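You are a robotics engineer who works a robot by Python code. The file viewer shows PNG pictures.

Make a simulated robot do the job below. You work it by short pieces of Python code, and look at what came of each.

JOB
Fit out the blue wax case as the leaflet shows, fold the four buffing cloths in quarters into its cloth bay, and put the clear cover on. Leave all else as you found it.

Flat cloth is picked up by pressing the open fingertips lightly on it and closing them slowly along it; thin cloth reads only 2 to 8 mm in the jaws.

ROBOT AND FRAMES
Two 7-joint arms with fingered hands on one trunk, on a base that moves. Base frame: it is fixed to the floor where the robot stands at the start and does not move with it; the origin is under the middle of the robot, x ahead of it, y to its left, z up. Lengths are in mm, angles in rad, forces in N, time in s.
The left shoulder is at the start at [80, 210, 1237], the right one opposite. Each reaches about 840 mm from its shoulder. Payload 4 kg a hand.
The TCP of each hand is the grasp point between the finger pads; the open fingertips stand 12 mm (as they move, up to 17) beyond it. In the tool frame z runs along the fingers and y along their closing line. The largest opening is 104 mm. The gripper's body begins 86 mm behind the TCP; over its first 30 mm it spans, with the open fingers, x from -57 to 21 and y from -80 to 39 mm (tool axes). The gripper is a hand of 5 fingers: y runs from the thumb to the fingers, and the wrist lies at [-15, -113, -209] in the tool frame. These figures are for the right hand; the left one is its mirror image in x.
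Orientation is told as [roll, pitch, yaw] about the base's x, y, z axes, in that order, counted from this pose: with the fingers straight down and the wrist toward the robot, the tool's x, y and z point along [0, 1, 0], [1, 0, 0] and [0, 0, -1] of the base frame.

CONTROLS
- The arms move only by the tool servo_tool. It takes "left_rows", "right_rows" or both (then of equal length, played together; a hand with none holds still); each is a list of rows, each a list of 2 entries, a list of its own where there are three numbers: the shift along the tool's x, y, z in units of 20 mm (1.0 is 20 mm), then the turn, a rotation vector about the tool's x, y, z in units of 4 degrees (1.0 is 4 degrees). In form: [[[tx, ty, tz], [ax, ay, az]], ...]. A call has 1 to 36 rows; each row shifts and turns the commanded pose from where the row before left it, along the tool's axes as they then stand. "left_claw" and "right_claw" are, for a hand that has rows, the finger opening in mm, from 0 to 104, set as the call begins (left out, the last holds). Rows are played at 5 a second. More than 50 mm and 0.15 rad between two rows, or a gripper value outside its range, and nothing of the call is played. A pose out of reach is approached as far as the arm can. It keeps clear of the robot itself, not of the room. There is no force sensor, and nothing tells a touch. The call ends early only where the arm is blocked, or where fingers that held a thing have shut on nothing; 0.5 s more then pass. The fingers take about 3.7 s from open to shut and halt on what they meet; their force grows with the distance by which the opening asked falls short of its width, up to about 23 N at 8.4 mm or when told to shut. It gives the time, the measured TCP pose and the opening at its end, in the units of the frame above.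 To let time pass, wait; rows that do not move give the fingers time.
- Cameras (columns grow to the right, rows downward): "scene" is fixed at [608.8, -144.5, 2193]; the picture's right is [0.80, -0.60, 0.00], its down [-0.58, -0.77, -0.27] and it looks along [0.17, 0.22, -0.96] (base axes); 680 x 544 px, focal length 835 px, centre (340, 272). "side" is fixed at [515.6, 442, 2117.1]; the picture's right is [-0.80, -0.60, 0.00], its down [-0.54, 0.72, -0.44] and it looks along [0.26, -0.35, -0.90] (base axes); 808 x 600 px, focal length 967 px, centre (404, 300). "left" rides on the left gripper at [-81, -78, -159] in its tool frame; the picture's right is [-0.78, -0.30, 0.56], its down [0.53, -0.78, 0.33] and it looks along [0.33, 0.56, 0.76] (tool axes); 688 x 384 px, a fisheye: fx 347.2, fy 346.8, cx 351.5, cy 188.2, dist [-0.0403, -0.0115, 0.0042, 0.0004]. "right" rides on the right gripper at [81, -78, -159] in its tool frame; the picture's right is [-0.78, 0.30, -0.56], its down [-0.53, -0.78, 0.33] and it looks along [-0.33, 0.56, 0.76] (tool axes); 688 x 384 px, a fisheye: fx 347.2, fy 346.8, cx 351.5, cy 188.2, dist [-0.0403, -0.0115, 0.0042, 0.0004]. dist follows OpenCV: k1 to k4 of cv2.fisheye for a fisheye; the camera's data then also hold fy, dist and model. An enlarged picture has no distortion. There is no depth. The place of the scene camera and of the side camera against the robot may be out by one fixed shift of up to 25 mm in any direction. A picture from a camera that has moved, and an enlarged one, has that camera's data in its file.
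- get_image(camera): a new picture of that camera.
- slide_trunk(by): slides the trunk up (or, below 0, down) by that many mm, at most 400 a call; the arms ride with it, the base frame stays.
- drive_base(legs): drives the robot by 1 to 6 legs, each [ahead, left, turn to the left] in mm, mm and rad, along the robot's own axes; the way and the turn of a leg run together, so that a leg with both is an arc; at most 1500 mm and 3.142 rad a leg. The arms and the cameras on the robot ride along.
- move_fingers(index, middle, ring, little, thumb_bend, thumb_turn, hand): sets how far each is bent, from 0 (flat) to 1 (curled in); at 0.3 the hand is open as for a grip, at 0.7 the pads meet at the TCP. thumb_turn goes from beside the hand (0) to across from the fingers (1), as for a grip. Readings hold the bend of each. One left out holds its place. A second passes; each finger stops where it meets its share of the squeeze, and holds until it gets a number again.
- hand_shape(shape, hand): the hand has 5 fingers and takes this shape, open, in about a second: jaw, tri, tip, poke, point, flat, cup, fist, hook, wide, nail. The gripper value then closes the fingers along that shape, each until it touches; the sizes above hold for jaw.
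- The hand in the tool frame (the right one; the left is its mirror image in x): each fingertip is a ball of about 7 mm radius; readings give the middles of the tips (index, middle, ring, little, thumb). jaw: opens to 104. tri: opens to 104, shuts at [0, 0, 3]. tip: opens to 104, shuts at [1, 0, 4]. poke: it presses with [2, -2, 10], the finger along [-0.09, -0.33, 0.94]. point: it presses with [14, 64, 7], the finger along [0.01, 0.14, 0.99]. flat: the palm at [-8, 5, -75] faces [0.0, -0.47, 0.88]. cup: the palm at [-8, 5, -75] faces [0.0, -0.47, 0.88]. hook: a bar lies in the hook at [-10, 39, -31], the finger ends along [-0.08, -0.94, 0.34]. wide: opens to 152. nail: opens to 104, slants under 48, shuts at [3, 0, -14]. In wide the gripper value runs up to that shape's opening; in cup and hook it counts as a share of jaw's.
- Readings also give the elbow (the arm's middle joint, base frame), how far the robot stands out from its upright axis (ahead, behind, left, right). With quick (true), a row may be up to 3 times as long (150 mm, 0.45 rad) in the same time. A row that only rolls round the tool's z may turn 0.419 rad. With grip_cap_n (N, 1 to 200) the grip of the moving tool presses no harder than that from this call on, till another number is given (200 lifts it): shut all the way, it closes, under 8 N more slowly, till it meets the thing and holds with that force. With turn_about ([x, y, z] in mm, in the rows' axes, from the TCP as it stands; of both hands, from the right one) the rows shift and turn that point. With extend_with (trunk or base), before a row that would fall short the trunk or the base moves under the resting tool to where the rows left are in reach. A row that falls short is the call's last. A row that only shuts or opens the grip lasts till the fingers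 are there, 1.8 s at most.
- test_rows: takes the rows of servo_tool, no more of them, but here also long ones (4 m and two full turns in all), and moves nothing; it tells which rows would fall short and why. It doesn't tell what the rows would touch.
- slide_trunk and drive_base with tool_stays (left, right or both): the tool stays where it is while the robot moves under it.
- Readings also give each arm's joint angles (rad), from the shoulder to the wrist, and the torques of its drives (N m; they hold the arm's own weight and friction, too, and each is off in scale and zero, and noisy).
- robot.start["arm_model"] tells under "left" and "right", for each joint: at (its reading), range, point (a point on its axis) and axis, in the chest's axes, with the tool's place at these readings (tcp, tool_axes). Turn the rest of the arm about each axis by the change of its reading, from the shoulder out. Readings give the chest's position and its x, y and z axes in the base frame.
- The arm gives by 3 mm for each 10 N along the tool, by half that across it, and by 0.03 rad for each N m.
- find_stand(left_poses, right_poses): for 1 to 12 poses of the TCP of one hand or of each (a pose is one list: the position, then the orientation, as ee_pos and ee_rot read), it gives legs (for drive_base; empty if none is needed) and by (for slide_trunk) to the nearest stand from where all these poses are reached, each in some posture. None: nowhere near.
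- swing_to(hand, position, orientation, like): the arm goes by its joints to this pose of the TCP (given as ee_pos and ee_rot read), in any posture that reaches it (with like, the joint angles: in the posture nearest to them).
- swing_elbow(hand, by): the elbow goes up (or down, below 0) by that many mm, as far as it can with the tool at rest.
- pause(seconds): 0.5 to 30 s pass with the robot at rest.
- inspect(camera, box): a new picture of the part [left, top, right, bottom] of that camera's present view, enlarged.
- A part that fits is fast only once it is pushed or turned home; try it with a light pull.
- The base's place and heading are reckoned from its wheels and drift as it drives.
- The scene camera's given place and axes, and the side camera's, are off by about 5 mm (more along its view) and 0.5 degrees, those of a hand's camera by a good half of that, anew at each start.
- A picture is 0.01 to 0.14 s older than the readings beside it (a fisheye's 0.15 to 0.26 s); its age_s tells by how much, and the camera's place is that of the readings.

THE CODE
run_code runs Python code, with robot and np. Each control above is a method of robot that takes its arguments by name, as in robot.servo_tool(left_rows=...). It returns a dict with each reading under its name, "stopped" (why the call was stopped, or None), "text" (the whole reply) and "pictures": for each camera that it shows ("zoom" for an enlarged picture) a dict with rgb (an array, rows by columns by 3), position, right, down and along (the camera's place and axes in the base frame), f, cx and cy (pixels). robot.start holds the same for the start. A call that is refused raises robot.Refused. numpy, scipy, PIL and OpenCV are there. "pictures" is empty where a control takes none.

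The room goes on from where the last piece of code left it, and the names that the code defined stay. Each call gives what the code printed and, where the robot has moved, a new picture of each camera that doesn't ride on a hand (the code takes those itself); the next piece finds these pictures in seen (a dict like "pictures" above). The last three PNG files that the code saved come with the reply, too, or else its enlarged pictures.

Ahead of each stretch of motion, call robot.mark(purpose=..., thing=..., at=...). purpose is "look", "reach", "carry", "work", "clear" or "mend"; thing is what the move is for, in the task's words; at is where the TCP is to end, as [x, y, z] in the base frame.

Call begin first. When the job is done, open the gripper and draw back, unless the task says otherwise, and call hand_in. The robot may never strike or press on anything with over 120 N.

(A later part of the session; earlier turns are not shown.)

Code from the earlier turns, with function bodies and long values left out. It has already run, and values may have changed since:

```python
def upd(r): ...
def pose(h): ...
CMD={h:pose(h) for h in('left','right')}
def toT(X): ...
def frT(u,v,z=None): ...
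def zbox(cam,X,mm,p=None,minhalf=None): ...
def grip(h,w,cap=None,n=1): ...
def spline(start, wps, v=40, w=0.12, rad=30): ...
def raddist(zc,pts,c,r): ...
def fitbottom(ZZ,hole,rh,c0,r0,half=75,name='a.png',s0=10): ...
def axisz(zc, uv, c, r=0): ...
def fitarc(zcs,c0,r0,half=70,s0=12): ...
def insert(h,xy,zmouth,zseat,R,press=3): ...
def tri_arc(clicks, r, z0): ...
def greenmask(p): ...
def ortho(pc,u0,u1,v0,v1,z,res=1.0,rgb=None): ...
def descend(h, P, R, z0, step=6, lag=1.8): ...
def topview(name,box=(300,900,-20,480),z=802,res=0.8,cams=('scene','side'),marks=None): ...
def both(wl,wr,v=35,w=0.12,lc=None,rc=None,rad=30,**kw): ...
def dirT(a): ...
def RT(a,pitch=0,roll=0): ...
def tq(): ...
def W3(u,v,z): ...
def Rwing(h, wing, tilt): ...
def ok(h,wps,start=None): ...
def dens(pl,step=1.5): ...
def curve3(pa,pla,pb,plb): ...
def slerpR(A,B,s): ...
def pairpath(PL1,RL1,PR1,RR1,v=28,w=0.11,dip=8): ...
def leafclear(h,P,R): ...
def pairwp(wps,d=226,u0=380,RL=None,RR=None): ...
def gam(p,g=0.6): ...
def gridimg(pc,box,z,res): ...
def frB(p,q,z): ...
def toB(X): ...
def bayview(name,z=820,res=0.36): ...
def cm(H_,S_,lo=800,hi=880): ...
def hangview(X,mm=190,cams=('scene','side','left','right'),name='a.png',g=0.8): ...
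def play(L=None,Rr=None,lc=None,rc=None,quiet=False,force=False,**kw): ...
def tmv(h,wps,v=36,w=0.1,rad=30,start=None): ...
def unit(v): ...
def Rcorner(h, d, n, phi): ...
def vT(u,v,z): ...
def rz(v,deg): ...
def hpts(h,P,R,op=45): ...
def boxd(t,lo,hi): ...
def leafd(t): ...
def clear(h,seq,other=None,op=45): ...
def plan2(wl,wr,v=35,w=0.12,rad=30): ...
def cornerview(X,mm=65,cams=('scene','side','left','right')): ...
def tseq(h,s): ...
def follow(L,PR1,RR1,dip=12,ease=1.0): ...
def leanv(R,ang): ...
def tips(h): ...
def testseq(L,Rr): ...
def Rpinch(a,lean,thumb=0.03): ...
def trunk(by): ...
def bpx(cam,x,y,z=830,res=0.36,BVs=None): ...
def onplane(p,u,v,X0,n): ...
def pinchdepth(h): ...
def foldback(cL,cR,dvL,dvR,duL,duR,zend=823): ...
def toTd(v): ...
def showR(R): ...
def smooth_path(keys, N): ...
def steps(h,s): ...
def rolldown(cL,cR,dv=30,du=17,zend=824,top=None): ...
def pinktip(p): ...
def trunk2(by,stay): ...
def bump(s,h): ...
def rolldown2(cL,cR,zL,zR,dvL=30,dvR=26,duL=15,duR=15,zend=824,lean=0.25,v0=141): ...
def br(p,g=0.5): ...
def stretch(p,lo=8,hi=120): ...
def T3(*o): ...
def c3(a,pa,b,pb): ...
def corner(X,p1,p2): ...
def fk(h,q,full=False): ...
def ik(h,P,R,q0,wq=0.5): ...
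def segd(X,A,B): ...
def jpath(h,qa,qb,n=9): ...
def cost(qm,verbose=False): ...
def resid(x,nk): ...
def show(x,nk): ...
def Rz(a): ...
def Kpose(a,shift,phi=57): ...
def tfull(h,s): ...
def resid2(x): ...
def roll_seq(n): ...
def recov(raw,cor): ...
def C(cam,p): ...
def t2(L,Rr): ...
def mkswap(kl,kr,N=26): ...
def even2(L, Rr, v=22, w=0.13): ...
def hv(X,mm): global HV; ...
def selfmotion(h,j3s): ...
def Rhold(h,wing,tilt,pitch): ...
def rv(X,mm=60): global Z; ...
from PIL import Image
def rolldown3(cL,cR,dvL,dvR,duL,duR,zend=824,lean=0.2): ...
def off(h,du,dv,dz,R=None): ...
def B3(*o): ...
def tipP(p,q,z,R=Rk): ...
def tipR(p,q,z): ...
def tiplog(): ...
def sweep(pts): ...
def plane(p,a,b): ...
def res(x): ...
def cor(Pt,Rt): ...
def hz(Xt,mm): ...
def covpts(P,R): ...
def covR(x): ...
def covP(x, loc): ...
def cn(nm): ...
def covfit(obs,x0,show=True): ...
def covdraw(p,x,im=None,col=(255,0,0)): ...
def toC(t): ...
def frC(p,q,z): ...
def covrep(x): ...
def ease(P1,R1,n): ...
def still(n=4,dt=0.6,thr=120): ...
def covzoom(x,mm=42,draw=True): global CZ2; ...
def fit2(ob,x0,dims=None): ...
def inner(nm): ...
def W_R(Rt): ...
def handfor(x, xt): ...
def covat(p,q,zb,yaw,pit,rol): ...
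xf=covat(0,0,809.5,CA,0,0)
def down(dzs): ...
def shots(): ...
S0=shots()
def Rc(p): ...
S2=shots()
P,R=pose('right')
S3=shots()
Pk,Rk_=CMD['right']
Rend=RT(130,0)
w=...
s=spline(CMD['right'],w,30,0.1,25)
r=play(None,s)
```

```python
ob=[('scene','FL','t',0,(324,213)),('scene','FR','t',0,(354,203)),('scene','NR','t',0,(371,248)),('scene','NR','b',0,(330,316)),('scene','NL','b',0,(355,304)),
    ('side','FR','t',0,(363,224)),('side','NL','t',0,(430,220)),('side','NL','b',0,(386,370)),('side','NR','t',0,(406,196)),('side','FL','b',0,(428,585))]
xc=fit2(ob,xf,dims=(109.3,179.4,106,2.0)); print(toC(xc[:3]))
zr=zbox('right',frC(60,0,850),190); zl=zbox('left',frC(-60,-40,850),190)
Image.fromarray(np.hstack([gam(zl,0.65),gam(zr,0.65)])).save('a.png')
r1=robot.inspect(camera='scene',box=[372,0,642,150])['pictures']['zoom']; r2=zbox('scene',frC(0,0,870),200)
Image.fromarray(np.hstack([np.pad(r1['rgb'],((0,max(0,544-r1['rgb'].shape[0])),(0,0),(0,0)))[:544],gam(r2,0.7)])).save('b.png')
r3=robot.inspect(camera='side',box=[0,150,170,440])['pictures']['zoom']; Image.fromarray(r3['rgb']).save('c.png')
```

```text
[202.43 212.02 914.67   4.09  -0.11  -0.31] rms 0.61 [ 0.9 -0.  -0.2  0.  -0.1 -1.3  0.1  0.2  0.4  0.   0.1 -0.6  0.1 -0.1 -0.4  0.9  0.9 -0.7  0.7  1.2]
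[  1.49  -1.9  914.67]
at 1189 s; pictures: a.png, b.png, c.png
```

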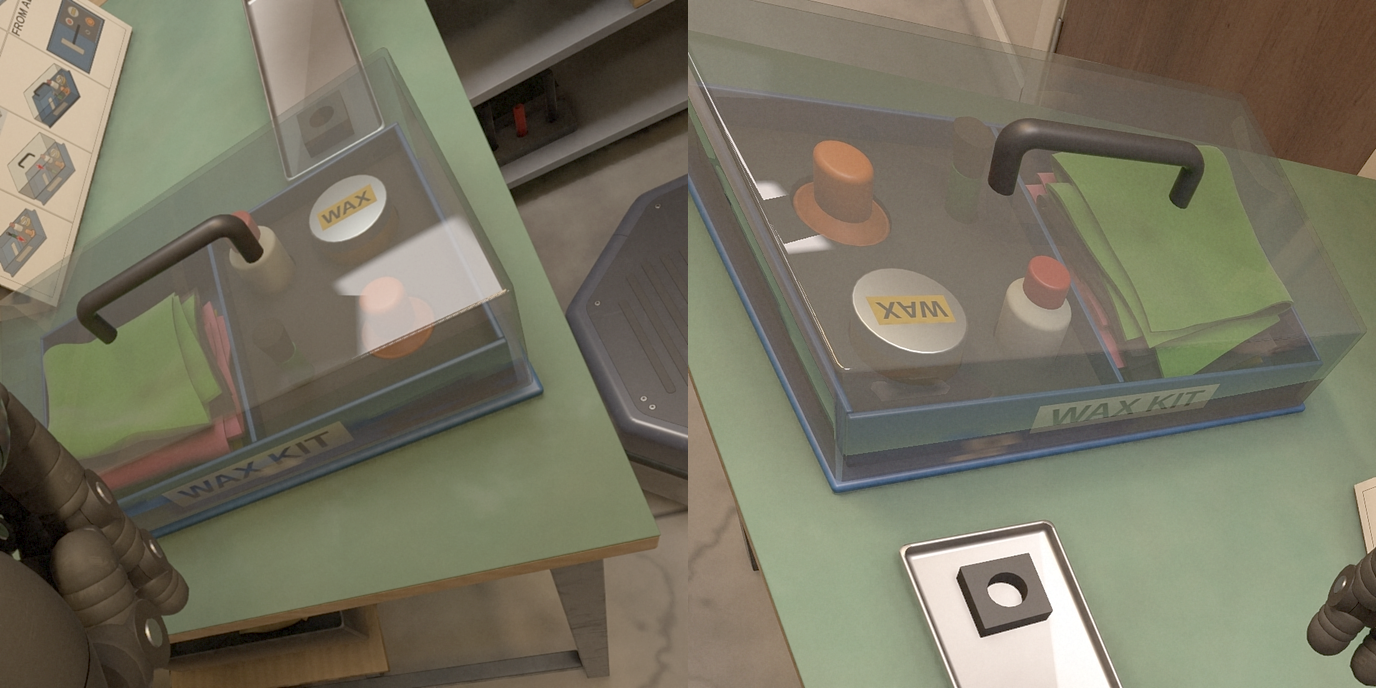

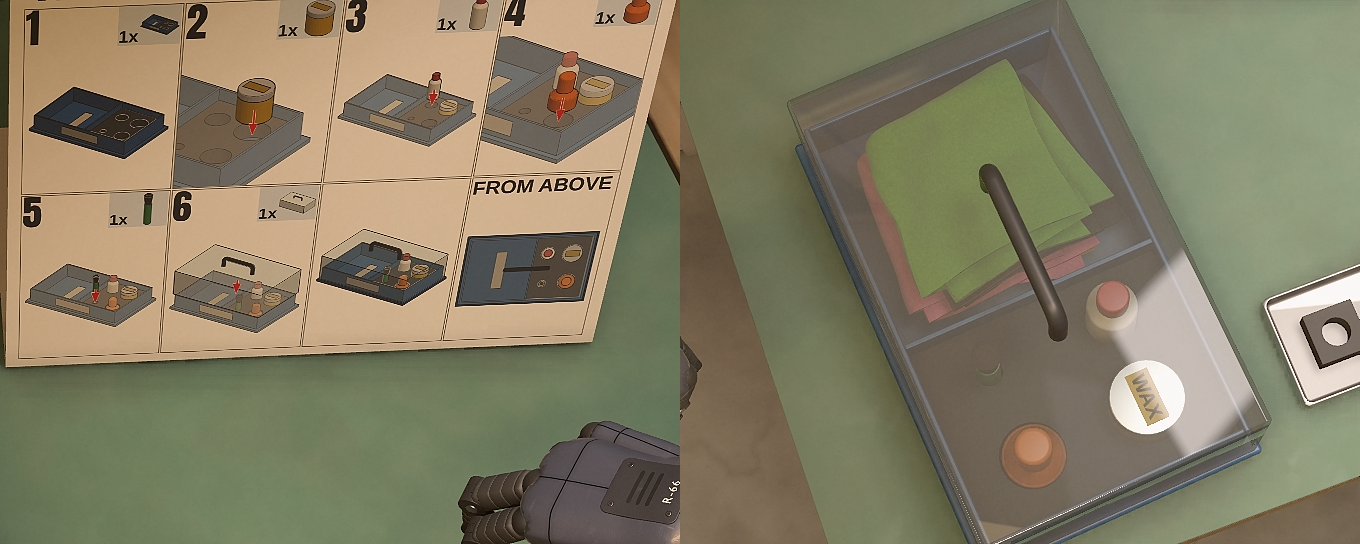

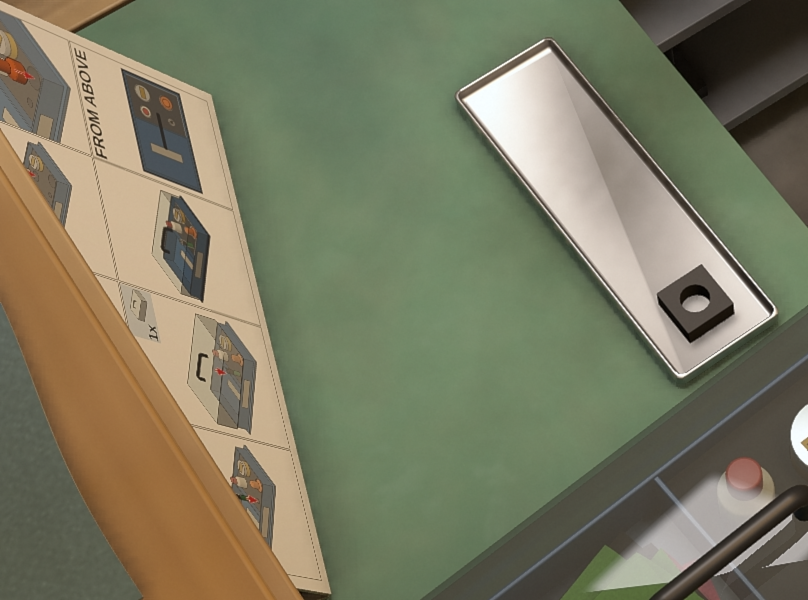

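```python
robot.mark(purpose='clear',thing='blue wax case',at=list(pose('left')[0]))
r=upd(robot.hand_shape(shape='jaw',hand='left'))
r=upd(robot.pause(seconds=1.0)); print(r['left_grip_width'],r['right_grip_width'],toT(pose('left')[0]),toT(pose('right')[0]))
```

```text
98.3 53.8 [ -53.66  150.04 1064.5 ] [ 559.43   88.79 1080.3 ]
at 1191 s; pictures: scene, side
```

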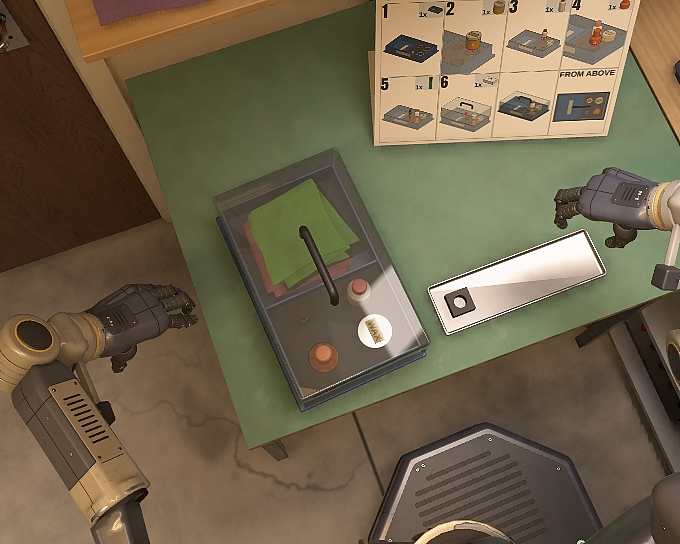

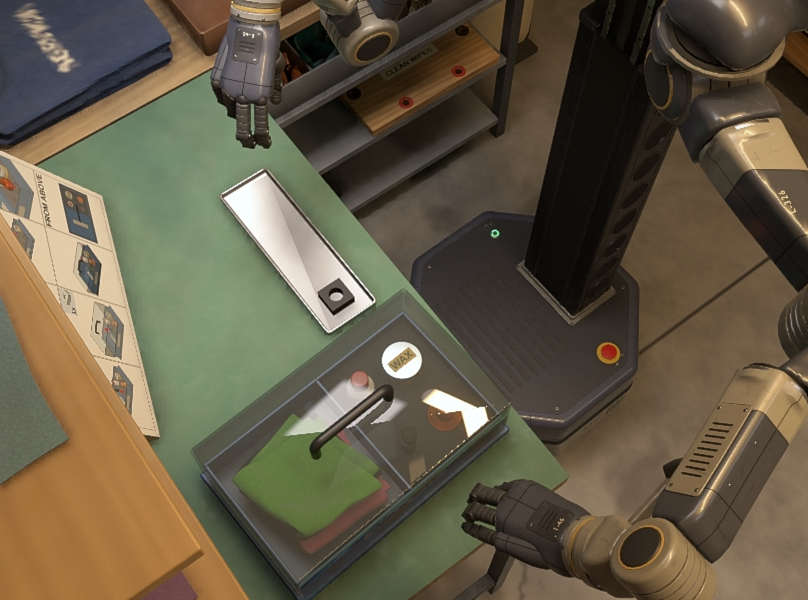

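Request:
hand_in()

```text
Handed in.
```

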